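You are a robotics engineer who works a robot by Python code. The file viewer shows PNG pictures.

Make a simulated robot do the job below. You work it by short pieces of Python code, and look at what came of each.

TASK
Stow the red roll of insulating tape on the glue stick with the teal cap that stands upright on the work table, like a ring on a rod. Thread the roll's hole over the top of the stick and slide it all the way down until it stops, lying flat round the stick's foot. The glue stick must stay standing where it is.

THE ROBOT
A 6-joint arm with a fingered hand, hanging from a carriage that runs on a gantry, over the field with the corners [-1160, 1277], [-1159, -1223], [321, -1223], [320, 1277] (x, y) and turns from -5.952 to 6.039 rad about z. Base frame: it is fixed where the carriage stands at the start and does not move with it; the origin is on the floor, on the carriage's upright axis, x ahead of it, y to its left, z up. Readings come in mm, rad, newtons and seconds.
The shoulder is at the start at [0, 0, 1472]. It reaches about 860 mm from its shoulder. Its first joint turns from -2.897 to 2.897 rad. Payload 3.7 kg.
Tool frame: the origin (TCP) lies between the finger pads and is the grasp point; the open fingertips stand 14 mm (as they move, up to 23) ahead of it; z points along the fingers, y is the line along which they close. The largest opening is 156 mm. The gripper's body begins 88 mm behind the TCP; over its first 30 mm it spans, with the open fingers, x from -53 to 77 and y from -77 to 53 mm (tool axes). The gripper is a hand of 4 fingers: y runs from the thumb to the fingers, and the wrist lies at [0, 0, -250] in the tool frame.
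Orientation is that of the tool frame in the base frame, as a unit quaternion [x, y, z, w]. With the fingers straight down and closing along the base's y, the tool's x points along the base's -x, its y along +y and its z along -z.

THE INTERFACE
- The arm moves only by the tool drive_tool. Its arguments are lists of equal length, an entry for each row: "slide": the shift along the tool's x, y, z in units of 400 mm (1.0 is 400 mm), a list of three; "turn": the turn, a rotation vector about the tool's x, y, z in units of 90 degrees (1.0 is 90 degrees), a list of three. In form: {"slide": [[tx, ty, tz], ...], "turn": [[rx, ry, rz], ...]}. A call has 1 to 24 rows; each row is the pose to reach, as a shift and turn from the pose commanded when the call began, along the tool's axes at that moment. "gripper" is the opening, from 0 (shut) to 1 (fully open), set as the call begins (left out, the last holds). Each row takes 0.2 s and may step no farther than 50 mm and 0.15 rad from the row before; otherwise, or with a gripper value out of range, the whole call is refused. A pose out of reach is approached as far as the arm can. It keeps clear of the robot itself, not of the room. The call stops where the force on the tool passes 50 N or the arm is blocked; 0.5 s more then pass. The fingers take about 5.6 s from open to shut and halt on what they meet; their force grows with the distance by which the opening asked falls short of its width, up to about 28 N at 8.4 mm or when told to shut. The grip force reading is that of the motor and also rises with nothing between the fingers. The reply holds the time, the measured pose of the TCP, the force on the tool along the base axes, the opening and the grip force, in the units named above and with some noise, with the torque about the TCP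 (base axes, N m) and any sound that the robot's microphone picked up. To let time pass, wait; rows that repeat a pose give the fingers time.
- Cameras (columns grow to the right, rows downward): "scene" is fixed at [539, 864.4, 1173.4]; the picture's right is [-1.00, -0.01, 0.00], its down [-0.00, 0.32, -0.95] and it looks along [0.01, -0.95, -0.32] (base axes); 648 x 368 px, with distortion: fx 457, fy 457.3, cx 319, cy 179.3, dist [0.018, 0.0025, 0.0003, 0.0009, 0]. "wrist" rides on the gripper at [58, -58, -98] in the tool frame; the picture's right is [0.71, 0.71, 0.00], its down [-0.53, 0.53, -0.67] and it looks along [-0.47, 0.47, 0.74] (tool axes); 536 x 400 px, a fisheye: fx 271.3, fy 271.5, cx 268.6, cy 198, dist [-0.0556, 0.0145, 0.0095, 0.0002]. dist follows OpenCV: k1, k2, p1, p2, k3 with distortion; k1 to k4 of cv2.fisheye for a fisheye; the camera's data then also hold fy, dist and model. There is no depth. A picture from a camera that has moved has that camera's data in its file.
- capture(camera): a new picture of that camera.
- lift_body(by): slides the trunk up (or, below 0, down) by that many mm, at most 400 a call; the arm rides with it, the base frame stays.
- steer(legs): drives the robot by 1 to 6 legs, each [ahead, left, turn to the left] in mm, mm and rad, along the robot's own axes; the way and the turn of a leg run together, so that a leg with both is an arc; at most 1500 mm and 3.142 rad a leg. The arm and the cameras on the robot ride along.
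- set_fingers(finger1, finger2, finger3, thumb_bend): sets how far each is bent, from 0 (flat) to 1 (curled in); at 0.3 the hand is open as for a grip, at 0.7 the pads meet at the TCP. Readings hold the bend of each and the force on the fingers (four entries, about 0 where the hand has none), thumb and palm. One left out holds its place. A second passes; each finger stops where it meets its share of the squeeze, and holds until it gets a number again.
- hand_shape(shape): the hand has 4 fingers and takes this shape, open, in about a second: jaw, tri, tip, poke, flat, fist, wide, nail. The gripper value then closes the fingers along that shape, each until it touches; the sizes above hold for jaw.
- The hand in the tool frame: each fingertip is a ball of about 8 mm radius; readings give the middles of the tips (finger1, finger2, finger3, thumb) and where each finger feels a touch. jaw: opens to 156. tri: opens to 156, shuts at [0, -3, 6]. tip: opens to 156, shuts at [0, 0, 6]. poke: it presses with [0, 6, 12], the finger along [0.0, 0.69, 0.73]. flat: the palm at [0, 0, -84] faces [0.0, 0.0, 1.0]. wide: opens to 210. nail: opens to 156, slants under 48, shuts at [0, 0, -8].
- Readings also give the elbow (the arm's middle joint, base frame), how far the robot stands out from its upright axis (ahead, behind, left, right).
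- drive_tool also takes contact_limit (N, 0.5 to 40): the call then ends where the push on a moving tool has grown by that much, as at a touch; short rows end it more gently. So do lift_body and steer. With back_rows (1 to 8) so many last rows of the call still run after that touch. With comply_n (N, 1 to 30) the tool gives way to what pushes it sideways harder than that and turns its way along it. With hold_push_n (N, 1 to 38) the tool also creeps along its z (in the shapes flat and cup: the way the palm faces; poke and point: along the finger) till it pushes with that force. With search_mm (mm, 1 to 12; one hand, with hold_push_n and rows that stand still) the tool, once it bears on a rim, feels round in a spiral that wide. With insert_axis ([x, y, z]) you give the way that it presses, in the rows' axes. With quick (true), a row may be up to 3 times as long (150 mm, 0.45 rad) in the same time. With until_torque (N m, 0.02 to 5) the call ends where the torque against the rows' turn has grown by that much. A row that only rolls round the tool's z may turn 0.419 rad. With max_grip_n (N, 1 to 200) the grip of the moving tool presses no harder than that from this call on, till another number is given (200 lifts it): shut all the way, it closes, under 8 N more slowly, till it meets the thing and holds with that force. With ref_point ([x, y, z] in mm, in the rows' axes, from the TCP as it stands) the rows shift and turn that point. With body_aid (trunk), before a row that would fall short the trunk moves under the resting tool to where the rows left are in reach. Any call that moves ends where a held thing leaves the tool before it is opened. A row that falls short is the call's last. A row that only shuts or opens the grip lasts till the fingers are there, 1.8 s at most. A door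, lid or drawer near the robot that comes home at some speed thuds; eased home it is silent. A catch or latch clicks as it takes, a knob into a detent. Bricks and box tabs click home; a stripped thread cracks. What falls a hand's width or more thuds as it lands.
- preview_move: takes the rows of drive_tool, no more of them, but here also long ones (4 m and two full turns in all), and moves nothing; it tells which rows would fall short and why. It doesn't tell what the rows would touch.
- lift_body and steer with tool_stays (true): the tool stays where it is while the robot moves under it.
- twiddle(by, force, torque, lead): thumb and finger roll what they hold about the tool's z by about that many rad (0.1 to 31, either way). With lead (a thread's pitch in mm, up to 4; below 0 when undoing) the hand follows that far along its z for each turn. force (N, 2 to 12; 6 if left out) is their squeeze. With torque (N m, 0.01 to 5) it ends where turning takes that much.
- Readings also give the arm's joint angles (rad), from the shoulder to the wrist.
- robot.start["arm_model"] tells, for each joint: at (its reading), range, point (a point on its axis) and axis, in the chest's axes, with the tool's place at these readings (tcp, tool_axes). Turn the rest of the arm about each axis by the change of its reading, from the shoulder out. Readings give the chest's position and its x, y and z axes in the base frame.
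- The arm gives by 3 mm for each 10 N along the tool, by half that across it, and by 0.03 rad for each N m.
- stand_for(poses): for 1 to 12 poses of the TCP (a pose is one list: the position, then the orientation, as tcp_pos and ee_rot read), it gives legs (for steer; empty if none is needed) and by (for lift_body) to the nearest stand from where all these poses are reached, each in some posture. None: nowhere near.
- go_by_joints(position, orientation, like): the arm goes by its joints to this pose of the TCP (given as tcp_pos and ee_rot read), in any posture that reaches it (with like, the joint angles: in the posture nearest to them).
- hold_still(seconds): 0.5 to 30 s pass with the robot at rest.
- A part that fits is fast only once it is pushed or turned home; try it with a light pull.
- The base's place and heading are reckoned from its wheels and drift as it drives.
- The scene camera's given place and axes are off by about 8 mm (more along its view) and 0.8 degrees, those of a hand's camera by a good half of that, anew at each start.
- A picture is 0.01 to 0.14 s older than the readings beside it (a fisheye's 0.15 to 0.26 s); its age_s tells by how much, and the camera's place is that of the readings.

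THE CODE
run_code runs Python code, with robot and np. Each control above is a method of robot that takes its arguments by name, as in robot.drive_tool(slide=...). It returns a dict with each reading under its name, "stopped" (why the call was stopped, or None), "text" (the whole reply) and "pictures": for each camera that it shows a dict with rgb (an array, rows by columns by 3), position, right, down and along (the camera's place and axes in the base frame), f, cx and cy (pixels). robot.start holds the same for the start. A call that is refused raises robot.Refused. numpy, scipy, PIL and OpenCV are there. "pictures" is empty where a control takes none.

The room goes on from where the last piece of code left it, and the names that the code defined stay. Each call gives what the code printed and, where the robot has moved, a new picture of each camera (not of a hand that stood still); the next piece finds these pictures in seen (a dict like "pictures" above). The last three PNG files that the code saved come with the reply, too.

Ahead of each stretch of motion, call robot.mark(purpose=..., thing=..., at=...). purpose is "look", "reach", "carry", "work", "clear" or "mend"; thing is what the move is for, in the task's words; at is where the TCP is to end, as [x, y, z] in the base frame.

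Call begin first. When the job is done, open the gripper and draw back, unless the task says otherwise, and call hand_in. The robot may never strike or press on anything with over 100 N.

Request:
begin()

```text
The code runs in /workdir/runs/start0.
t: 0.0
tcp_pos: [447.1, 237.0, 1070.7]
ee_rot: [0.001, 1.0, 0.0, 0.001]
force: [0.2, -0.1, 0.1]
ft_torque: [0.04, 0.01, 0.0]
gripper_width: 155.7
grasp_force: 0.0
shape: jaw
bend: [0.3, 0.3, 0.3, 0.3]
finger forces: [0.0, 0.1, 0.0, 0.1, 0.0, 0.0]
fingertips: [[86.9, 0.6, 6.3], [0.5, 85.8, 7.4], [-86.3, -0.8, 6.3], [-0.4, -86.1, 6.0]]
joint angles: [-0.489, 0.723, 0.0, 1.283, 0.0, -2.007, -1.082]
elbow: [222.0, 116.0, 1240.6]
trunk travel left (down, up): [-619.0, 60.0]
robot x, y, heading: [-0.2, 1.5, -0.003]
stands out: [542.0, 94.0, 333.0, 94.0]
chest position: [1.2, -0.3, 1471.9]
chest axes: [[1.0, 0.0, 0.0], [0.0, 1.0, 0.0], [0.0, 0.0, 1.0]]
at 0 s; pictures: scene, wrist
```

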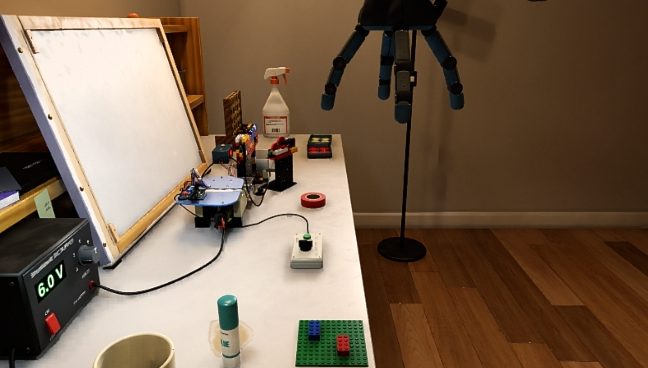

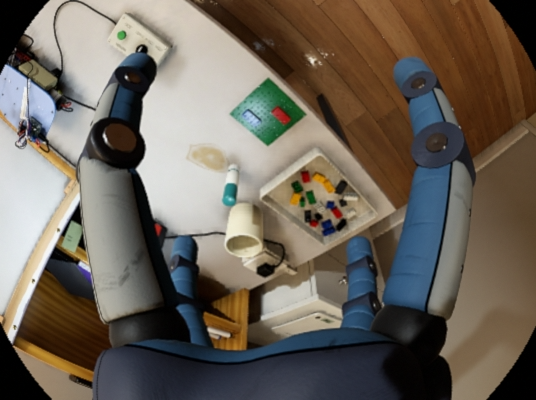

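```python
import numpy as np, cv2
from PIL import Image
s=robot.start
print(s.keys())
for k,v in s['pictures'].items():
    print(k,{a:(b if a!='rgb' else b.shape) for a,b in v.items()})
print(s['arm_model'])
def up(img,box,sc,name):
    x0,y0,x1,y1=box
    im=cv2.resize(img[y0:y1,x0:x1],None,fx=sc,fy=sc,interpolation=cv2.INTER_CUBIC)
    Image.fromarray(im).save(name)
P0=s['pictures']
up(P0['scene']['rgb'],(0,0,648,368),2,'a.png')
up(P0['wrist']['rgb'],(0,0,536,400),2.5,'b.png')
up(P0['scene']['rgb'],(180,120,400,368),5,'c.png')
```

```text
dict_keys(['stopped', 'text', 't', 'tcp_pos', 'ee_rot', 'force', 'ft_torque', 'gripper_width', 'grasp_force', 'shape', 'bend', 'finger forces', 'fingertips', 'joint angles', 'elbow', 'trunk travel left (down, up)', 'robot x, y, heading', 'stands out', 'chest position', 'chest axes', 'pictures', 'arm_model'])
scene {'position': array([ 539. ,  864.4, 1173.4]), 'right': array([-1.    , -0.0064,  0.    ]), 'down': array([-0.002 ,  0.3206, -0.9472]), 'along': array([ 0.0061, -0.9472, -0.3206]), 'f': 457.0, 'cx': 319.0, 'cy': 179.3, 'fy': 457.3, 'dist': array([0.018 , 0.0025, 0.0003, 0.0009, 0.    ]), 'model': 'radial', 'age_s': 0.099, 'rgb': (368, 648, 3)}
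wrist {'position': array([ 388.7,  179.1, 1169.4]), 'right': array([-7.079e-01,  7.063e-01, -6.000e-04]), 'down': array([0.5255, 0.5272, 0.6678]), 'along': array([ 0.472 ,  0.4724, -0.7444]), 'f': 271.3, 'cx': 268.6, 'cy': 198.0, 'fy': 271.5, 'dist': array([-0.0556,  0.0145,  0.0095,  0.0002]), 'model': 'fisheye', 'age_s': 0.183, 'rgb': (400, 536, 3)}
{'at': [-0.48887, 0.72326, 0.0, 1.28299, -0.00017, -2.00626, -1.08176], 'range': [[-2.86234, 2.86234], [-1.15192, 2.16421], [0.0, 0.0], [0.03491, 2.56563], [-1.46608, 1.46608], [-2.00713, 2.00713], [-3.00197, 3.00197]], 'point': [[0.0, 0.0, 98.4], [0.0, 0.0, 0.0], [59.5, 31.7, -76.3], [221.6, 117.9, -231.2], [388.7, 206.8, -181.8], [447.2, 237.9, -150.9], [447.2, 237.9, -220.9]], 'axis': [[0.0, 0.0, -1.0], [0.4697, -0.8828, 0.0], [0.0, 0.0, 0.0], [0.4697, -0.8828, 0.0], [0.3725, 0.1982, -0.9066], [0.4699, -0.8827, 0.0001], [0.0001, 0.0, -1.0]], 'slides': [False, False, False, False, False, False, False], 'tcp': [447.2, 237.9, -401.3], 'tool_axes': [[-1.0, -0.0001, -0.0001], [-0.0001, 1.0, 0.0], [0.0001, 0.0, -1.0]]}
at 0 s; pictures: a.png, b.png, c.png
```

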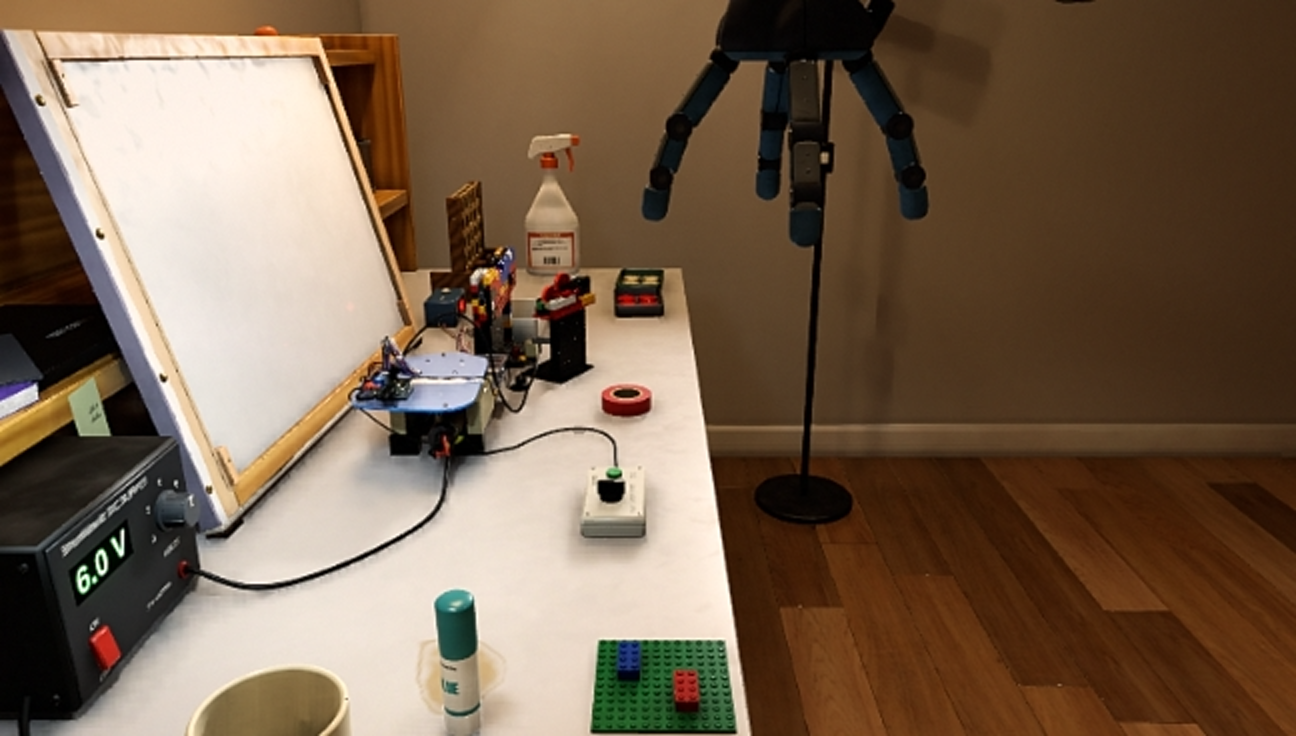

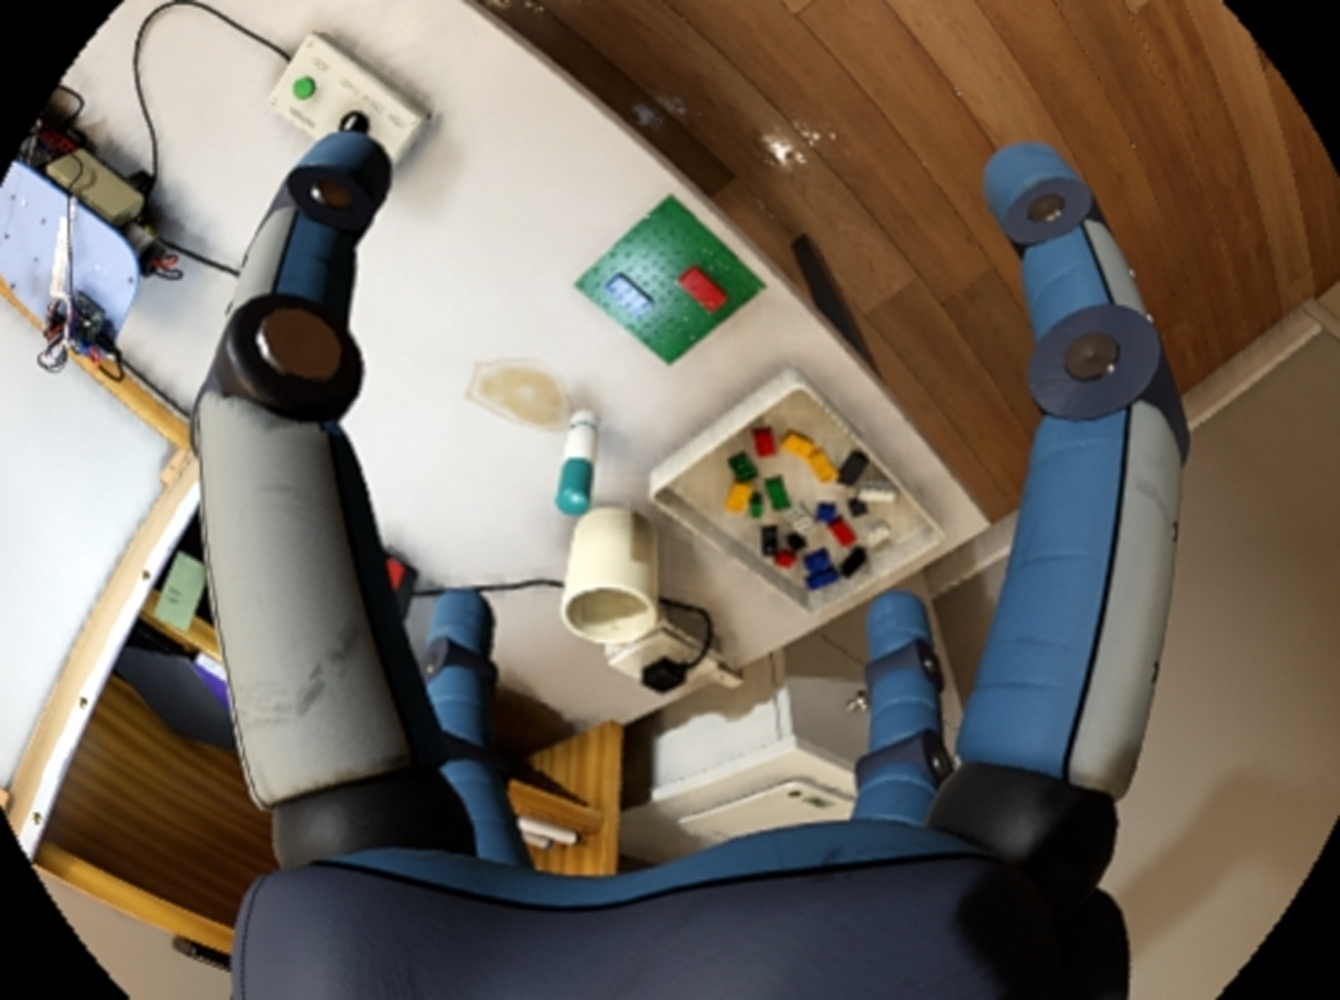

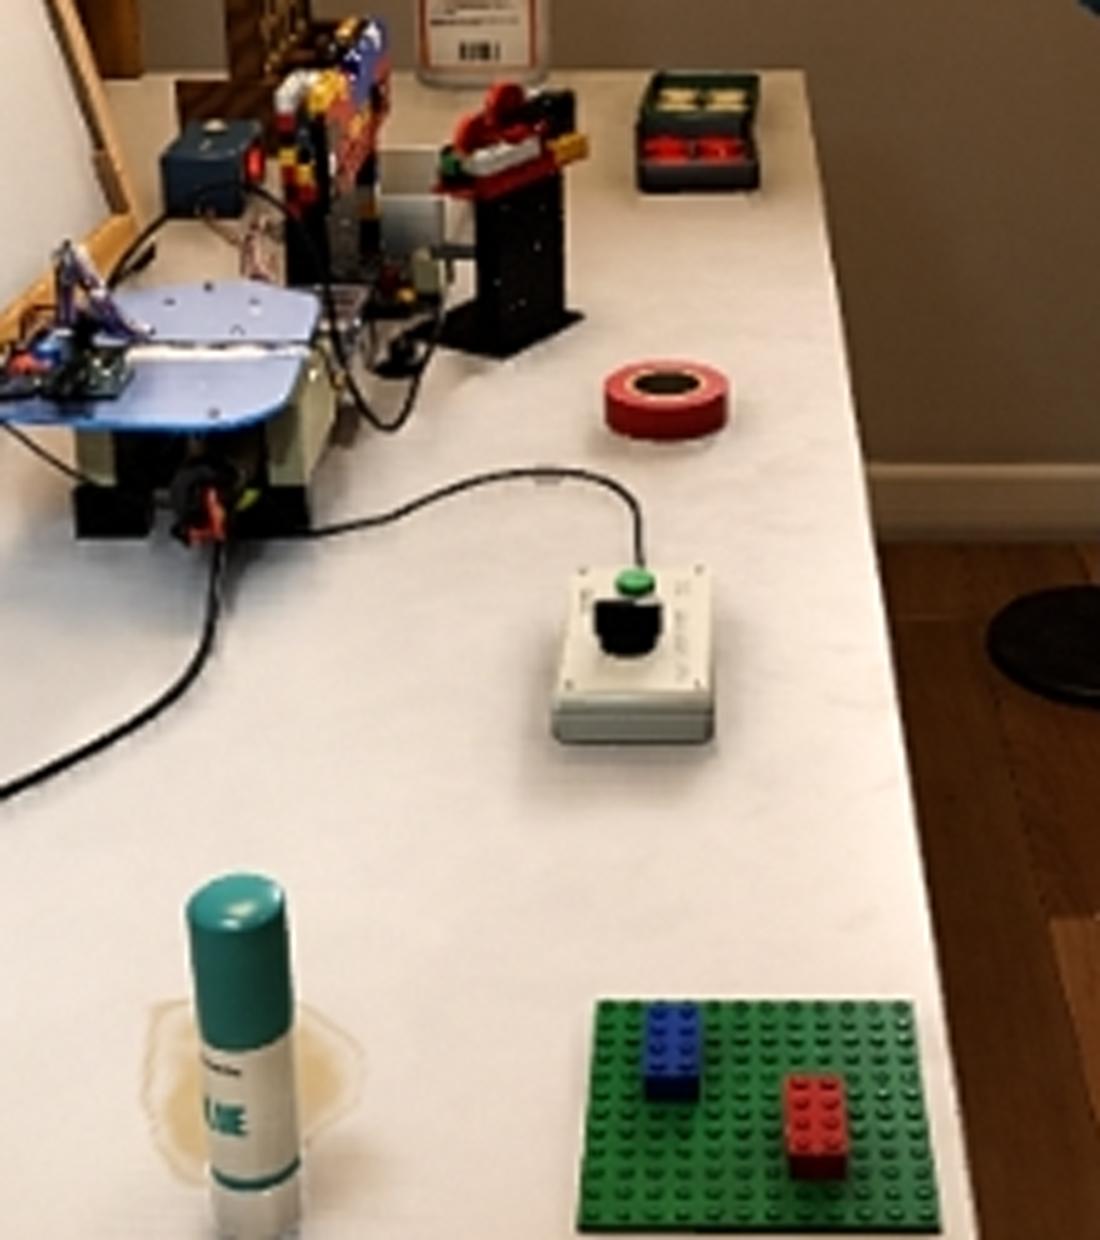

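```python
from scipy.spatial.transform import Rotation as R
from scipy.optimize import least_squares
def KD(c):
    return np.array([[c['f'],0,c['cx']],[0,c['fy'],c['cy']],[0,0,1.]]),np.array(c['dist'],float)
def Rc(c):
    M=np.array([c['right'],c['down'],c['along']],float).T
    u,_,vt=np.linalg.svd(M); return u@vt
def ray(c,uv):
    K,D=KD(c); p=np.array(uv,float).reshape(-1,1,2)
    n=(cv2.fisheye.undistortPoints(p,K,D) if c['model']=='fisheye' else cv2.undistortPoints(p,K,D)).reshape(-1,2)
    d=np.c_[n,np.ones(len(n))]@Rc(c).T
    d/=np.linalg.norm(d,axis=1)[:,None]
    return d.squeeze()
def proj(c,X):
    X=np.array(X,float).reshape(-1,3)
    Y=(X-c['position'])@Rc(c); K,D=KD(c)
    if c['model']=='fisheye':
        r=np.hypot(Y[:,0],Y[:,1]); th=np.arctan2(r,Y[:,2])
        td=th*(1+D[0]*th**2+D[1]*th**4+D[2]*th**6+D[3]*th**8)
        return np.c_[K[0,0]*td*Y[:,0]/r+K[0,2],K[1,1]*td*Y[:,1]/r+K[1,2]].squeeze()
    return cv2.projectPoints(Y,np.zeros(3),np.zeros(3),K,D)[0].reshape(-1,2).squeeze()
def tri(obs):
    A=np.zeros((3,3));b=np.zeros(3)
    for c,uv in obs:
        d=ray(c,uv);M=np.eye(3)-np.outer(d,d);A+=M;b+=M@c['position']
    X=np.linalg.solve(A,b)
    return X,[np.round(proj(c,X)-uv,1) for c,uv in obs]
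def onz(c,uv,z):
    d=ray(c,uv); return c['position']+d*((z-c['position'][2])/d[...,2:3])
np.set_printoptions(precision=2,suppress=True,linewidth=160)
def avg(cam,n=8):
    L=[robot.capture(camera=cam) for _ in range(n)]
    c=dict(L[-1]['pictures'][cam])
    c['rgb']=np.mean([l['pictures'][cam]['rgb'].astype(float) for l in L],0).round().astype(np.uint8)
    for k in ['position','right','down','along']:
        c[k]=np.mean([l['pictures'][cam][k] for l in L],0)
    c['reads']=[{k:v for k,v in l.items() if k!='pictures'} for l in L]
    return c
S0=avg('scene');W0=avg('wrist')
print(S0['reads'][-1])
up(W0['rgb'],(170,60,330,270),6,'a.png')
up(S0['rgb'],(200,280,380,368),7,'b.png')
up(S0['rgb'],(280,180,345,275),12,'c.png')
```

```text
{'stopped': None, 'text': 'taken', 'taken': ''}
at 0 s; pictures: a.png, b.png, c.png
```

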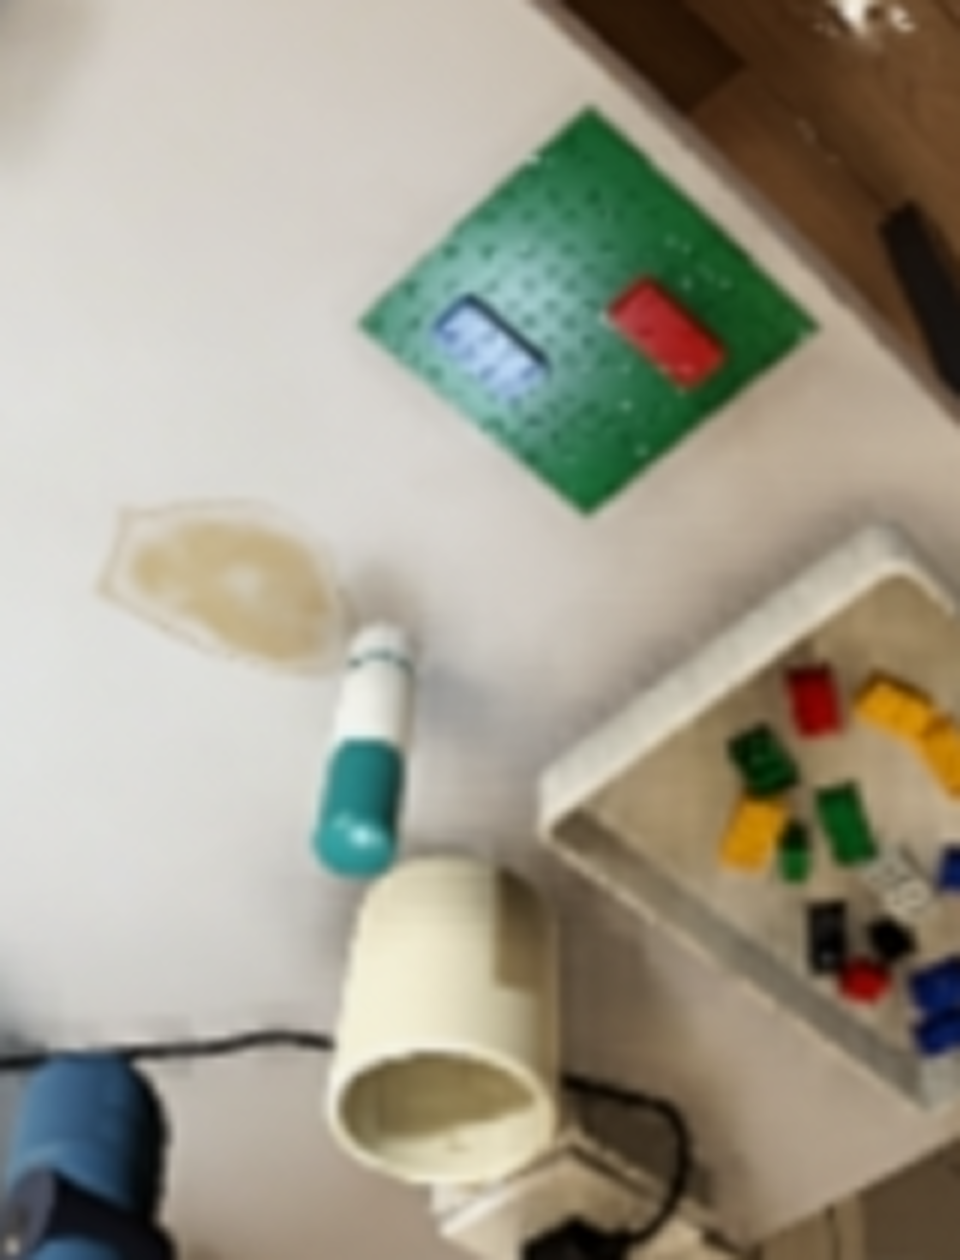

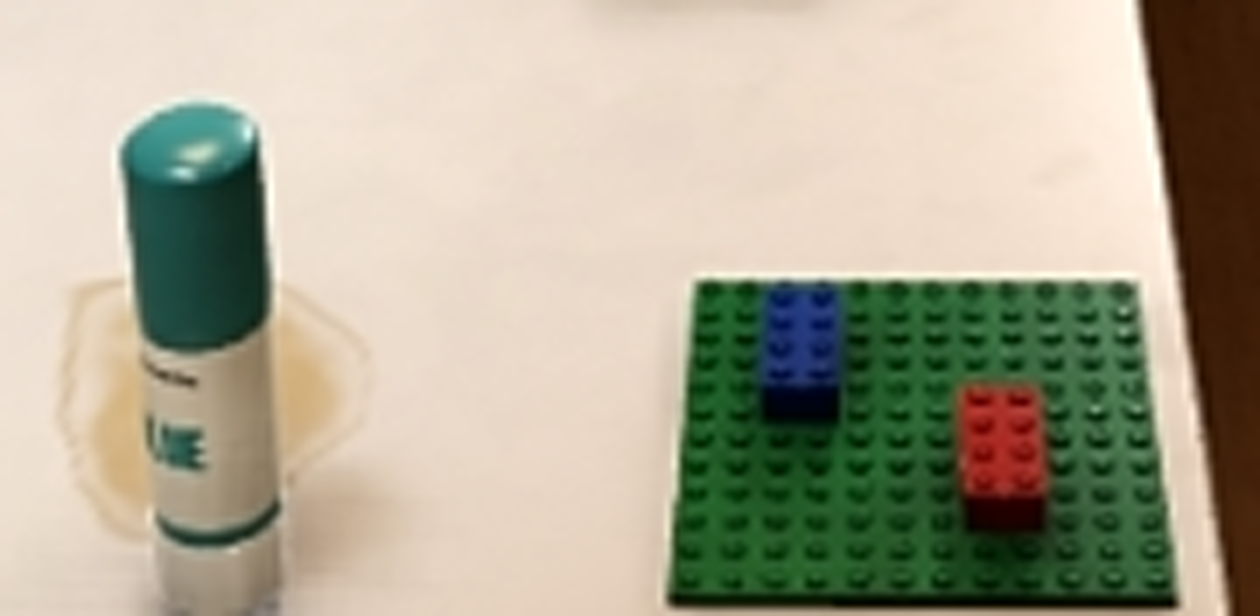

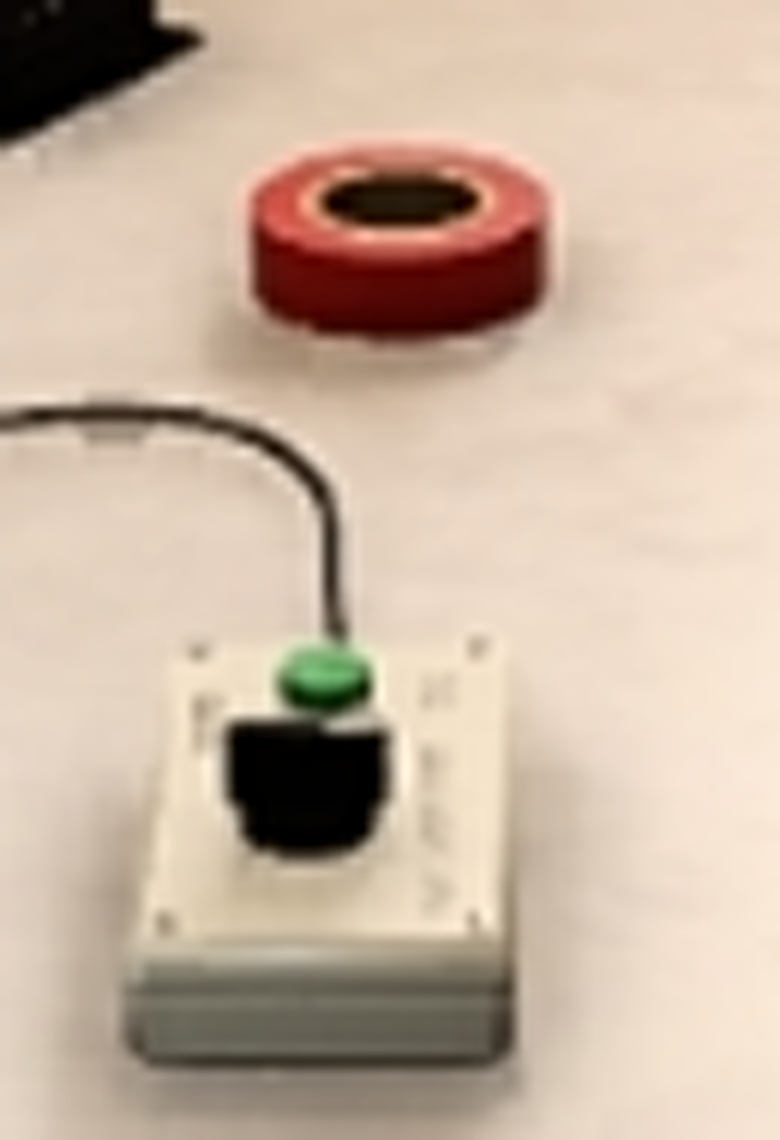

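```python
def px(box,sc,p): return np.array([box[0]+(p[0]+.5)/sc-.5,box[1]+(p[1]+.5)/sc-.5])
w=lambda *p:px((170,60),6,p); sB=lambda *p:px((200,280),7,p); sC=lambda *p:px((280,180),12,p)
F={'pl_far_hi':(sB(696,281),w(358,324)),'pl_far_lo':(sB(1138,281),w(591,104)),'pl_near_lo':(sB(1180,600),w(821,326)),'pl_near_hi':(sB(668,597),w(587,519)),
'top':(sB(190,142),w(354,843)),'btn':(sC(324,672),px((0,0),2.5,(304,88))),'red':(sB(1003,440),w(667,337))}
for k,(a,b) in F.items():
    print(k,*tri([(S0,a),(W0,b)]))
for z in (740,750,760,770,780):
    a=onz(S0,sC(400,201),z+19);print(z,a,np.linalg.norm(onz(S0,sC(250,205),z+19)-onz(S0,sC(552,205),z+19)),np.linalg.norm(onz(S0,sC(320,201),z+19)-onz(S0,sC(482,201),z+19)))
T0=np.array(s['tcp_pos']);R0=R.from_quat(s['ee_rot'])
tips=R0.apply(np.array(s['fingertips']))+T0
print(proj(S0,tips)*2,proj(W0,tips)*2.5)
```

```text
pl_far_hi [572.28 264.88 741.05] [array([1. , 0.5]), array([-0.8,  0.6])]
pl_far_lo [476.39 265.32 742.69] [array([0.1, 0. ]), array([-0.1,  0. ])]
pl_near_lo [476.84 360.19 739.37] [array([-0.4, -0.1]), array([ 0.3, -0.2])]
pl_near_hi [573.74 359.96 738.56] [array([0.7, 0.3]), array([-0.4,  0.3])]
top [659.89 349.78 830.54] [array([2.3, 1.7]), array([-1.5,  1.5])]
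btn [566.98  29.44 769.78] [array([1.2, 0.7]), array([-1.4,  1.2])]
red [508.98 328.14 750.31] [array([0., 0.]), array([-0.,  0.])]
740 [ 561.61 -224.83  759.  ] 64.01547269199527 34.406390393084216
750 [ 561.06 -198.54  769.  ] 62.47069777182165 33.5761203546411
760 [ 560.51 -172.26  779.  ] 60.925922851648025 32.74585031619797
770 [ 559.97 -145.98  789.  ] 59.3811479314743 31.91558027775473
780 [ 559.42 -119.69  799.  ] 57.83637301130079 31.085310239311724
[[905.02 216.72]
 [797.88 243.01]
 [651.98 215.77]
 [762.03 196.68]] [[1032.28  177.29]
 [ 893.42  625.19]
 [ 442.66  627.81]
 [ 311.17  177.87]]
at 0 s; pictures: none, as the robot has not moved
```

```python
zt=738
# mug
for z in (830,840,850):
    pts=np.array([onz(W0,w(*p),z) for p in [(329,1105),(555,1120),(440,1040),(445,1183)]])
    sp=np.array([onz(S0,np.array(p)/2,z) for p in [(280,666),(349,700),(195,715)]])
    print(z,pts.mean(0),np.linalg.norm(pts[0]-pts[1]),np.linalg.norm(sp-pts.mean(0),axis=1))
print('mug foot near',onz(W0,w(455,858),zt))
print('tray corner',onz(W0,w(545,775),zt),onz(W0,w(880,522),zt))
print('stick foot',onz(W0,w(383,648),zt))
print('psu',onz(S0,(99,296),zt),onz(S0,(37,359),zt))
print('stand',onz(S0,(297,183),zt),onz(S0,(280,191),zt),'box',onz(S0,(307,268),zt),'cable',onz(S0,(290,215),zt))
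print('easel',onz(S0,(112,266),zt),onz(S0,(210,172),zt))
Rdown=R.from_quat([0,1,0,0])
Rg=R.from_euler('z',-np.pi/4)*Rdown
q=list(Rg.as_quat())
poses=[[561,-225,762]+q,[561,-225,900]+q,[610,62,900]+q,[660,350,900]+q,[660,350,760]+q]
print(robot.stand_for(poses=poses))
def ik2(stand,zs,p):
    r=np.hypot(p[0]-stand[0],p[1]-stand[1]);dz=p[2]+250.4-zs;d=np.hypot(r,dz)
    a,b=341.3,267.8
    if d>a+b: return (d,np.nan)
    return d,np.degrees(np.arctan2(dz,r)+np.arccos((b*b+d*d-a*a)/(2*b*d)))
for st,zs in [((300,115),1412),((300,115),1392),((280,115),1372),((250,120),1352),((200,125),1290)]:
    print(st,zs,np.array([ik2(st,zs,p) for p in poses]).round(0).tolist())
```

```text
830 [731.31 449.41 830.  ] 76.82570169532595 [41.68 29.49 51.39]
840 [721.21 441.45 840.  ] 74.56212769133862 [28.9  27.03 59.67]
850 [711.12 433.48 850.  ] 72.29855368735143 [29.21 38.32 72.72]
mug foot near [707.42 426.75 738.  ]
tray corner [656.07 422.66 738.  ] [508.17 424.45 738.  ]
stick foot [654.54 347.45 738.  ]
psu [915.3  194.91 738.  ] [928.86 347.34 738.  ]
stand [ 610.9  -388.07  738.  ] [ 654.37 -320.52  738.  ] box [566.6  100.22 738.  ] cable [ 615.57 -152.83  738.  ]
easel [937.55  93.94 738.  ] [ 887.54 -490.8   738.  ]
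{'stopped': None, 'text': 'legs: None\nby: None', 'legs': None, 'by': None, 'pictures': {}}
(300, 115) 1412 [[586.0, -25.0], [502.0, 8.0], [409.0, 16.0], [503.0, 8.0], [588.0, -26.0]]
(300, 115) 1392 [[573.0, -19.0], [492.0, 12.0], [397.0, 20.0], [493.0, 12.0], [575.0, -20.0]]
(280, 115) 1372 [[569.0, -15.0], [494.0, 15.0], [401.0, 24.0], [499.0, 14.0], [575.0, -17.0]]
(250, 120) 1352 [[575.0, -14.0], [506.0, 15.0], [417.0, 26.0], [512.0, 14.0], [581.0, -16.0]]
(200, 125) 1290 [[574.0, -7.0], [522.0, 20.0], [438.0, 33.0], [531.0, 18.0], [583.0, -10.0]]
at 0 s; pictures: scene, wrist
```

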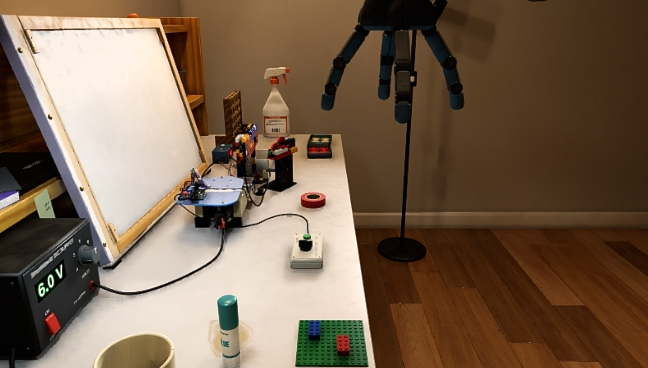

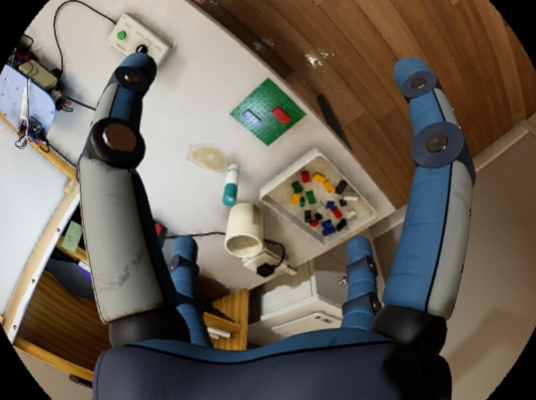

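```python
for name,ps in [('pick',poses[:2]),('place',poses[3:]),('both',poses[:2]+poses[3:]),('both low',[poses[0],poses[4]]),('pick hi',[poses[0],[561,-225,950]+q])]:
    print(name,robot.stand_for(poses=ps)['text'])
up(S0['rgb'],(310,0,480,130),7,'a.png')
```

```text
pick legs: [[317.5, -150.0, 0.0]]
by: 0.0
place legs: [[300.0, 150.0, 0.0]]
by: -100.0
both legs: None
by: None
both low legs: [[317.5, 75.0, 0.0]]
by: -200.0
pick hi legs: [[317.5, -150.0, 0.0]]
by: 0.0
at 0 s; pictures: scene, wrist, a.png
```

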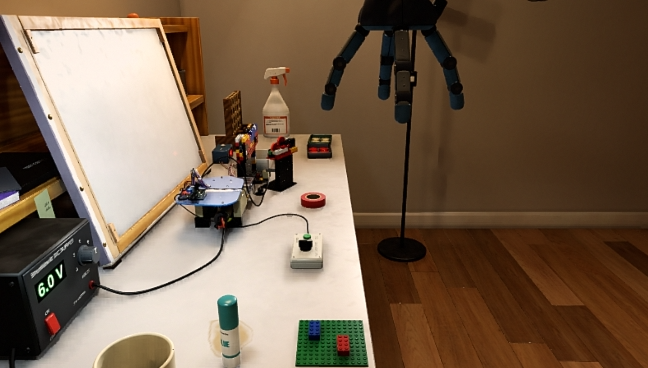

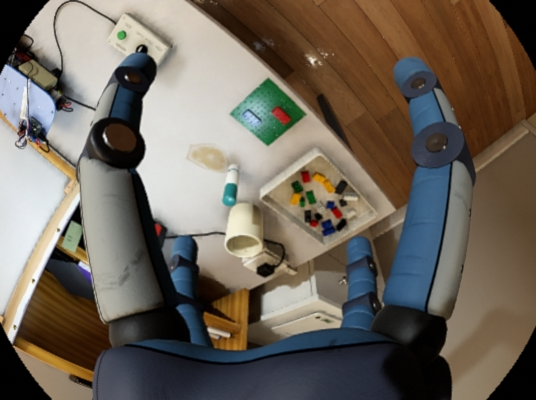

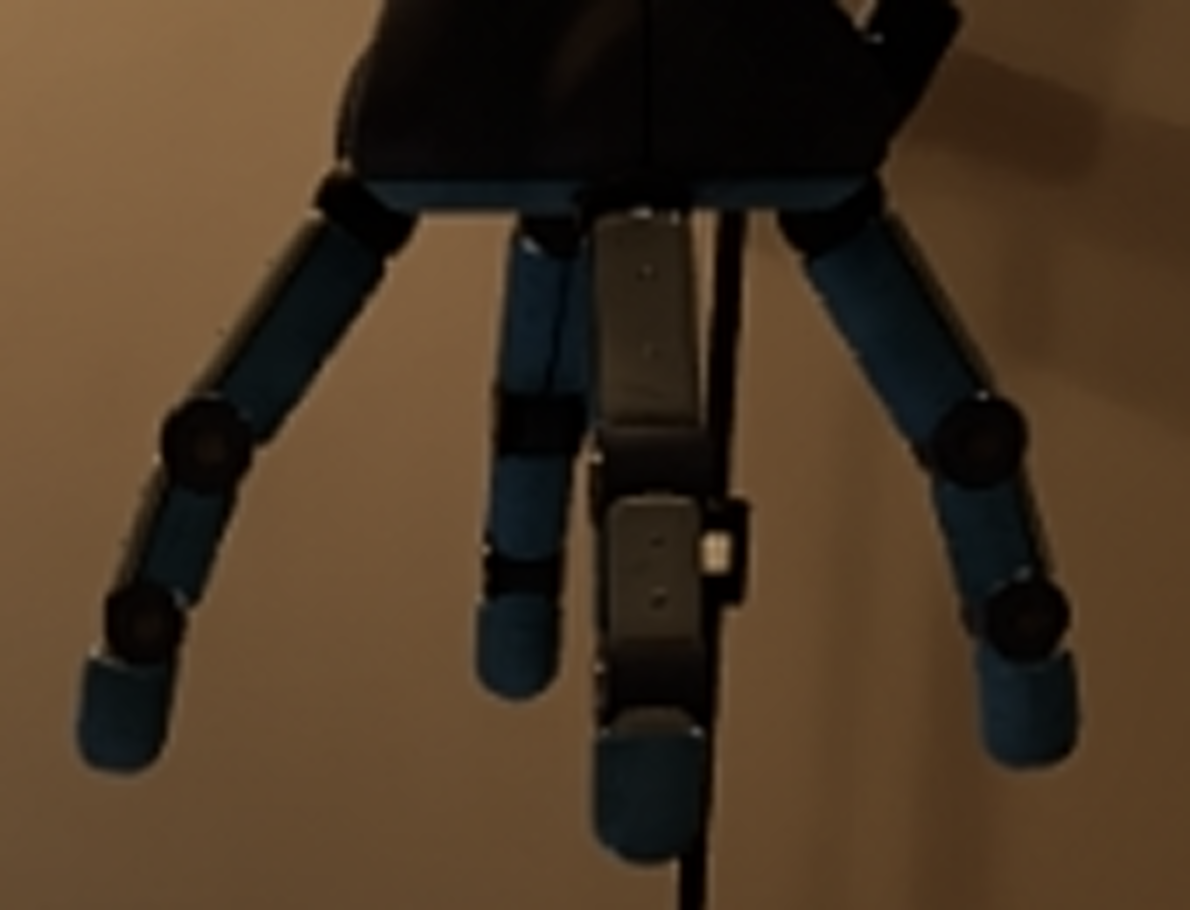

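```python
def show(r):
    print(r['text'])
robot.mark(purpose="reach",thing="red roll of insulating tape",at=[561,-225,762])
r=robot.steer(legs=[[185,-335,0]]);show(r)
rA=r
WA=avg('wrist');SA=avg('scene')
r=robot.lift_body(by=-65);show(r)
rB=r
WB=avg('wrist');SB=avg('scene')
```

```text
t: 2.5
tcp_pos: [632.6, -95.7, 1070.5]
ee_rot: [0.001, 1.0, 0.0, 0.001]
force: [-0.6, 0.3, 1.3]
ft_torque: [-0.02, 0.02, -0.01]
gripper_width: 155.7
grasp_force: 0.0
shape: jaw
bend: [0.3, 0.3, 0.3, 0.3]
finger forces: [0.0, 0.0, 0.0, 0.0, 0.0, 0.0]
fingertips: [[86.9, 0.6, 6.3], [0.5, 85.8, 7.4], [-86.3, -0.8, 6.3], [-0.4, -86.1, 6.0]]
joint angles: [-0.489, 0.723, 0.0, 1.283, 0.0, -2.007, -1.082]
elbow: [408.4, -213.5, 1237.9]
trunk travel left (down, up): [-619.0, 60.0]
robot x, y, heading: [184.1, -336.1, -0.006]
stands out: [542.0, 94.0, 333.0, 94.0]
chest position: [184.7, -331.7, 1473.1]
chest axes: [[1.0, -0.0029, 0.0], [0.0029, 1.0, 0.0], [0.0, 0.0, 1.0]]
t: 3.9
tcp_pos: [632.5, -95.5, 1006.1]
ee_rot: [0.002, 1.0, -0.001, 0.0]
force: [1.0, 0.2, 0.0]
ft_torque: [-0.01, 0.04, -0.01]
gripper_width: 155.7
grasp_force: 0.1
shape: jaw
bend: [0.3, 0.3, 0.3, 0.3]
finger forces: [0.1, 0.1, 0.0, 0.0, 0.0, 0.0]
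fingertips: [[86.9, 0.6, 6.3], [0.5, 85.8, 7.4], [-86.3, -0.8, 6.3], [-0.4, -86.1, 6.0]]
joint angles: [-0.489, 0.723, 0.0, 1.285, 0.0, -2.007, -1.082]
elbow: [406.9, -214.8, 1177.1]
trunk travel left (down, up): [-554.0, 125.0]
robot x, y, heading: [184.3, -336.6, -0.006]
stands out: [542.0, 94.0, 333.0, 94.0]
chest position: [185.2, -333.8, 1408.3]
chest axes: [[1.0, -0.003, 0.0], [0.003, 1.0, 0.0], [0.0, 0.0, 1.0]]
at 4 s; pictures: scene, wrist
```

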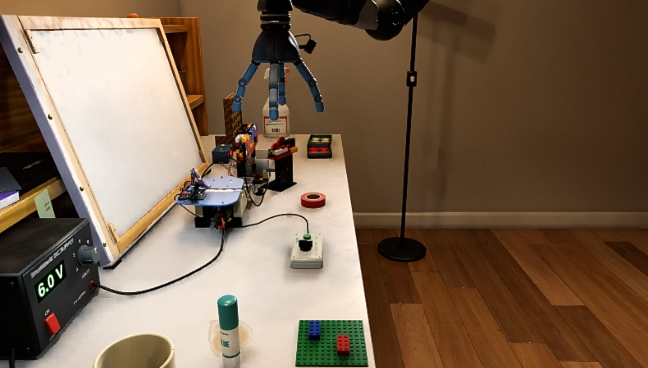

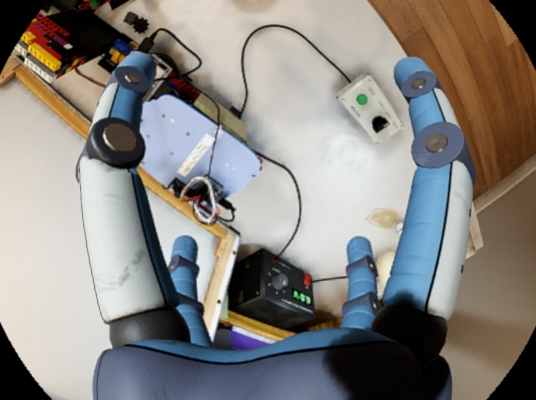

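```python
def rows(p0,R0,p1,R1,n,via=None):
    p0=np.array(p0,float);p1=np.array(p1,float)
    rv=(R0.inv()*R1).as_rotvec()
    t=np.arange(1,n+1)/n; u=0.5*t+0.5*(3*t**2-2*t**3)
    if via is None: Ps=p0+np.outer(u,p1-p0)
    else:
        via=np.array(via,float);Ps=np.outer((1-u)**2,p0)+np.outer(2*u*(1-u),via)+np.outer(u**2,p1)
    return dict(slide=(R0.inv().apply(Ps-p0)/400).tolist(),turn=(np.outer(u,rv)/(np.pi/2)).tolist())
cmdP=np.array([632.5,-95.6,1006.0]);cmdR=R.from_euler('z',-0.003)*Rdown
def go(p1,R1=None,n=6,via=None,extra=0,**kw):
    global cmdP,cmdR
    R1=cmdR if R1 is None else R1
    rw=rows(cmdP,cmdR,p1,R1,n,via)
    for k in rw: rw[k]+= [rw[k][-1]]*extra
    r=robot.drive_tool(**rw,**kw)
    cmdP=np.array(p1,float);cmdR=R1
    show(r);print('cmd',cmdP,cmdR.as_quat().round(4).tolist())
    return r
Rg=R.from_euler('z',np.radians(-50))*Rdown
pv=robot.preview_move(**rows(cmdP,cmdR,[561,-218,875],Rg,9));print(pv['text'])
```

```text
every row is in reach
fingertips at the last pose, as now bent (base frame): [[506.0, -152.0, 869.0], [627.0, -162.0, 869.0], [617.0, -284.0, 869.0], [496.0, -273.0, 869.0]]
at 4 s; pictures: scene, wrist
```

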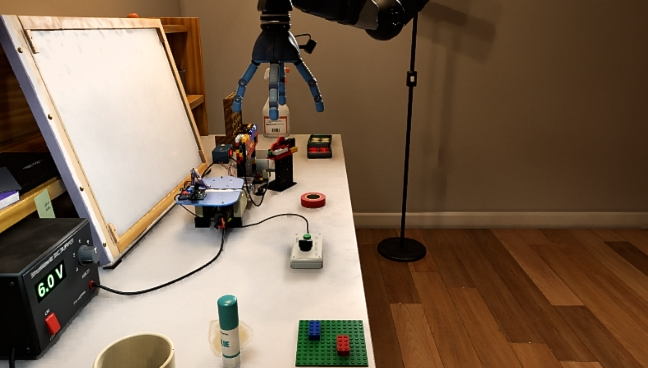

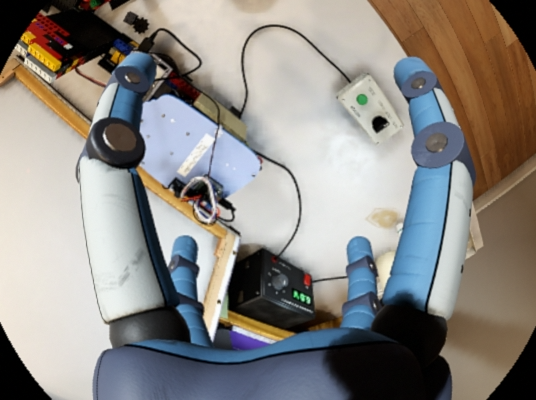

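```python
rC=go([561,-218,875],Rg,n=9,gripper=0.62)
WC=avg('wrist');SC=avg('scene')
up(WC['rgb'],(0,0,536,400),2.5,'a.png')
up(SC['rgb'],(250,80,380,230),7,'b.png')
```

```text
t: 6.0
tcp_pos: [562.1, -217.8, 873.0]
ee_rot: [0.421, 0.907, 0.0, -0.001]
force: [0.0, 0.1, -0.4]
ft_torque: [0.0, 0.01, 0.01]
gripper_width: 97.5
grasp_force: 0.0
shape: jaw
bend: [0.45, 0.45, 0.45, 0.45]
finger forces: [0.0, 0.1, 0.0, 0.1, 0.0, 0.0]
fingertips: [[56.2, -0.2, 6.3], [0.5, 56.2, 5.8], [-56.1, -0.5, 6.1], [0.2, -55.7, 7.1]]
joint angles: [-0.3, 0.284, 0.0, 1.541, 0.003, -1.826, -0.408]
elbow: [306.3, -295.9, 1094.4]
joints allow a turn about the tool's z of: [3.316, -2.618]
trunk travel left (down, up): [-554.0, 125.0]
robot x, y, heading: [184.3, -336.6, -0.006]
stands out: [446.0, 94.0, 186.0, 94.0]
chest position: [185.2, -333.8, 1408.3]
chest axes: [[1.0, -0.003, 0.0], [0.003, 1.0, 0.0], [0.0, 0.0, 1.0]]
cmd [ 561. -218.  875.] [0.4226, 0.9063, 0.0, 0.0]
at 6 s; pictures: scene, wrist, a.png, b.png
```

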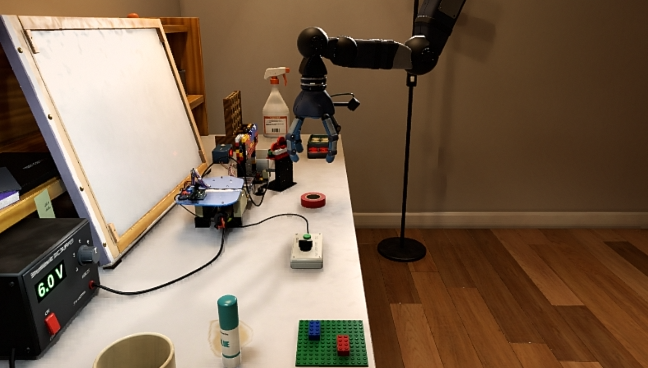

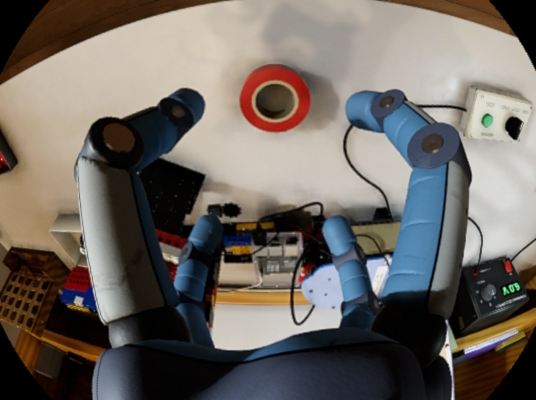

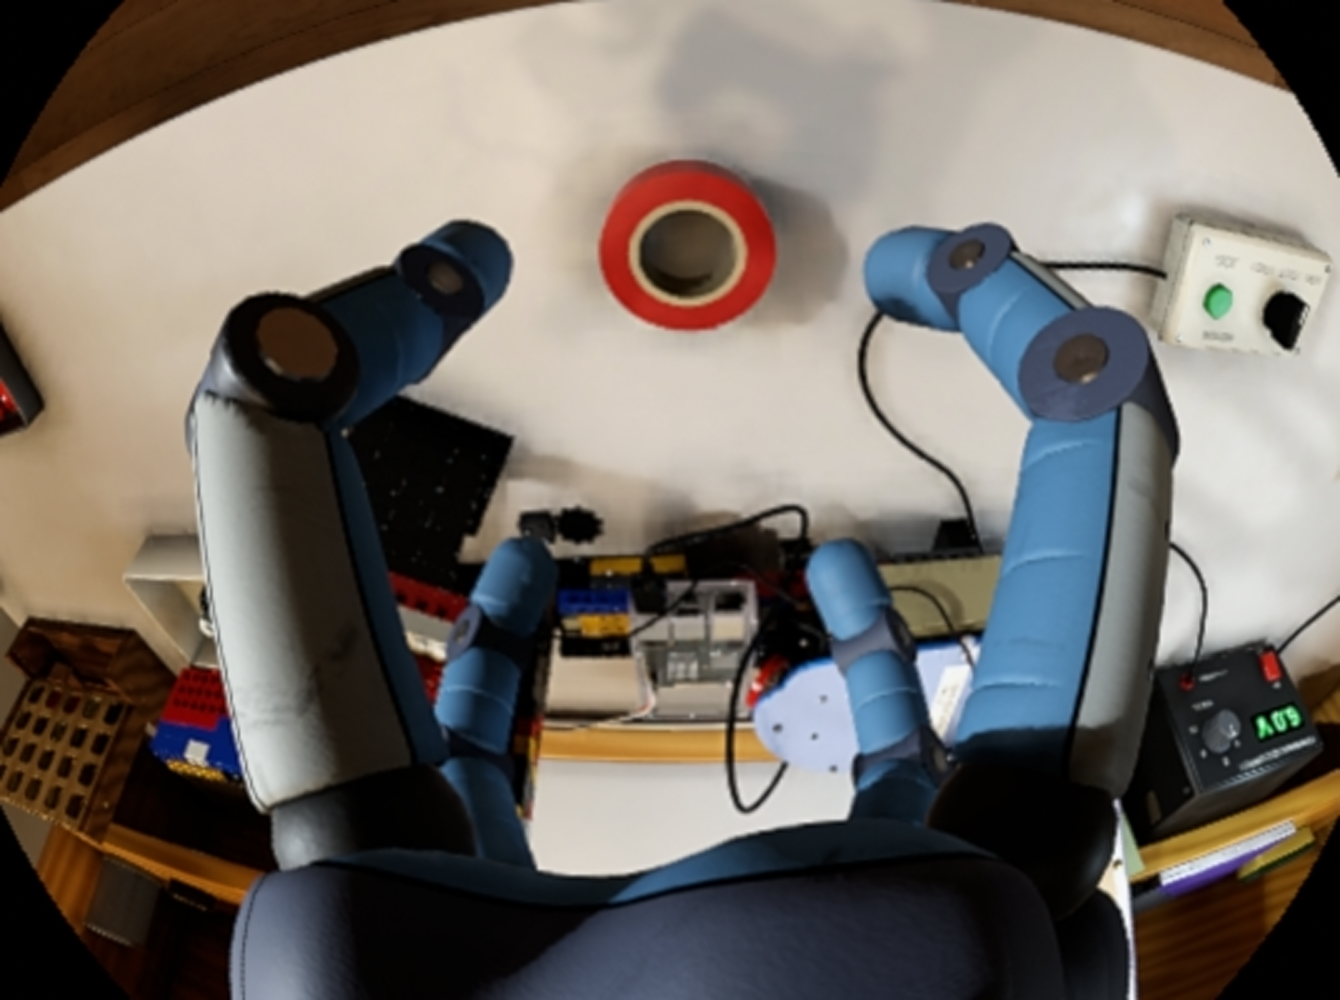

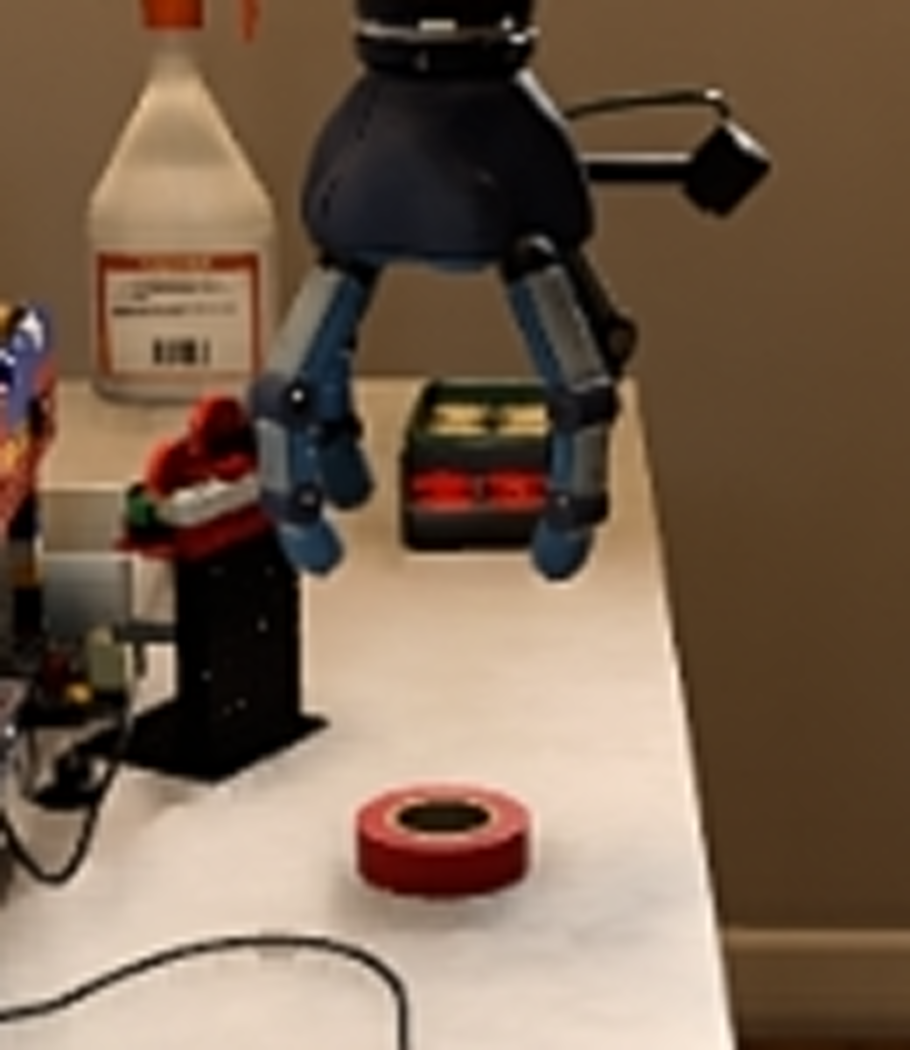

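```python
from scipy.ndimage import map_coordinates
def edge_pts(chan,c0,r0,r1,angs,sign):
    out=[]
    for a in angs:
        rr=np.arange(r0,r1,0.1);xs=c0[0]+rr*np.cos(a);ys=c0[1]+rr*np.sin(a)
        v=map_coordinates(chan,[ys,xs],order=3);g=sign*np.gradient(v)
        i=g.argmax();lo=max(i-15,0);hi=i+16
        ww=np.clip(g[lo:hi]-0.3*g[i],0,None);rm=(rr[lo:hi]*ww).sum()/ww.sum()
        out.append([c0[0]+rm*np.cos(a),c0[1]+rm*np.sin(a)])
    return np.array(out)
def circ(P):
    f=lambda p:np.hypot(P[:,0]-p[0],P[:,1]-p[1])-p[2]
    r=least_squares(f,[*P[:,:2].mean(0),20],loss='soft_l1',f_scale=0.3);return r.x,np.std(r.fun)
im=WC['rgb'].astype(float);G=im[...,1]
hole=edge_pts(G,(275.5,101),15,21.5,np.radians(np.arange(0,360,10)),1)
outer=edge_pts(G,(275.5,100),28,39,np.radians(np.arange(0,181,10)),1)
for z in (752,757,762):
    print(z,circ(onz(WC,hole,z)),circ(onz(WC,outer,z)))
hc=circ(onz(WC,hole,757))[0];hcW=proj(WC,[hc[0],hc[1],757])
print(tri([(WC,hcW),(S0,sC(400,201))]))
def blob(c,guess,rad,fn):
    im=c['rgb'].astype(float);x,y=np.round(guess).astype(int)
    sub=fn(im[y-rad:y+rad+1,x-rad:x+rad+1]);sub=np.clip(sub,0,None)
    yy,xx=np.mgrid[y-rad:y+rad+1,x-rad:x+rad+1]
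    return np.array([(xx*sub).sum(),(yy*sub).sum()])/sub.sum()
gf=lambda a:np.clip(a[...,1]-a[...,0]-20,0,30)
btn={n:blob(c,proj(c,[567,29,770]),12,gf) for n,c in dict(W0=W0,WA=WA,WB=WB,WC=WC,S0=S0).items()}
print(btn)
print(tri([(globals()[n],btn[n]) for n in ['W0','WA','WB','WC']]))
up(WA['rgb'],(0,0,536,400),2.5,'a.png')
up(WB['rgb'],(0,0,536,400),2.5,'b.png')
up(WC['rgb'],(225,50,325,150),10,'c.png')
```

```text
752 (array([ 565.92, -213.17,   16.87]), np.float64(0.18682103583087353)) (array([ 565.66, -213.13,   30.57]), np.float64(0.12215985074187716))
757 (array([ 563.96, -213.13,   16.49]), np.float64(0.18256890486558935)) (array([ 563.71, -213.1 ,   29.88]), np.float64(0.11938940387315483))
762 (array([ 562.01, -213.1 ,   16.11]), np.float64(0.17831642973372835)) (array([ 561.76, -213.06,   29.18]), np.float64(0.11661899464985043))
(array([ 561.39, -213.08,  763.48]), [array([ 0., -0.]), array([-0., -0.])])
{'W0': array([120.89,  34.8 ]), 'WA': array([350.37,  84.8 ]), 'WB': array([361.71,  99.19]), 'WC': array([489.13, 119.94]), 'S0': array([306.64, 235.77])}
(array([571.25,  25.63, 759.41]), [array([-0.8,  1.2]), array([-1.,  0.]), array([-0.2, -0.3]), array([ 1.3, -2.7])])
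at 6 s; pictures: a.png, b.png, c.png
```

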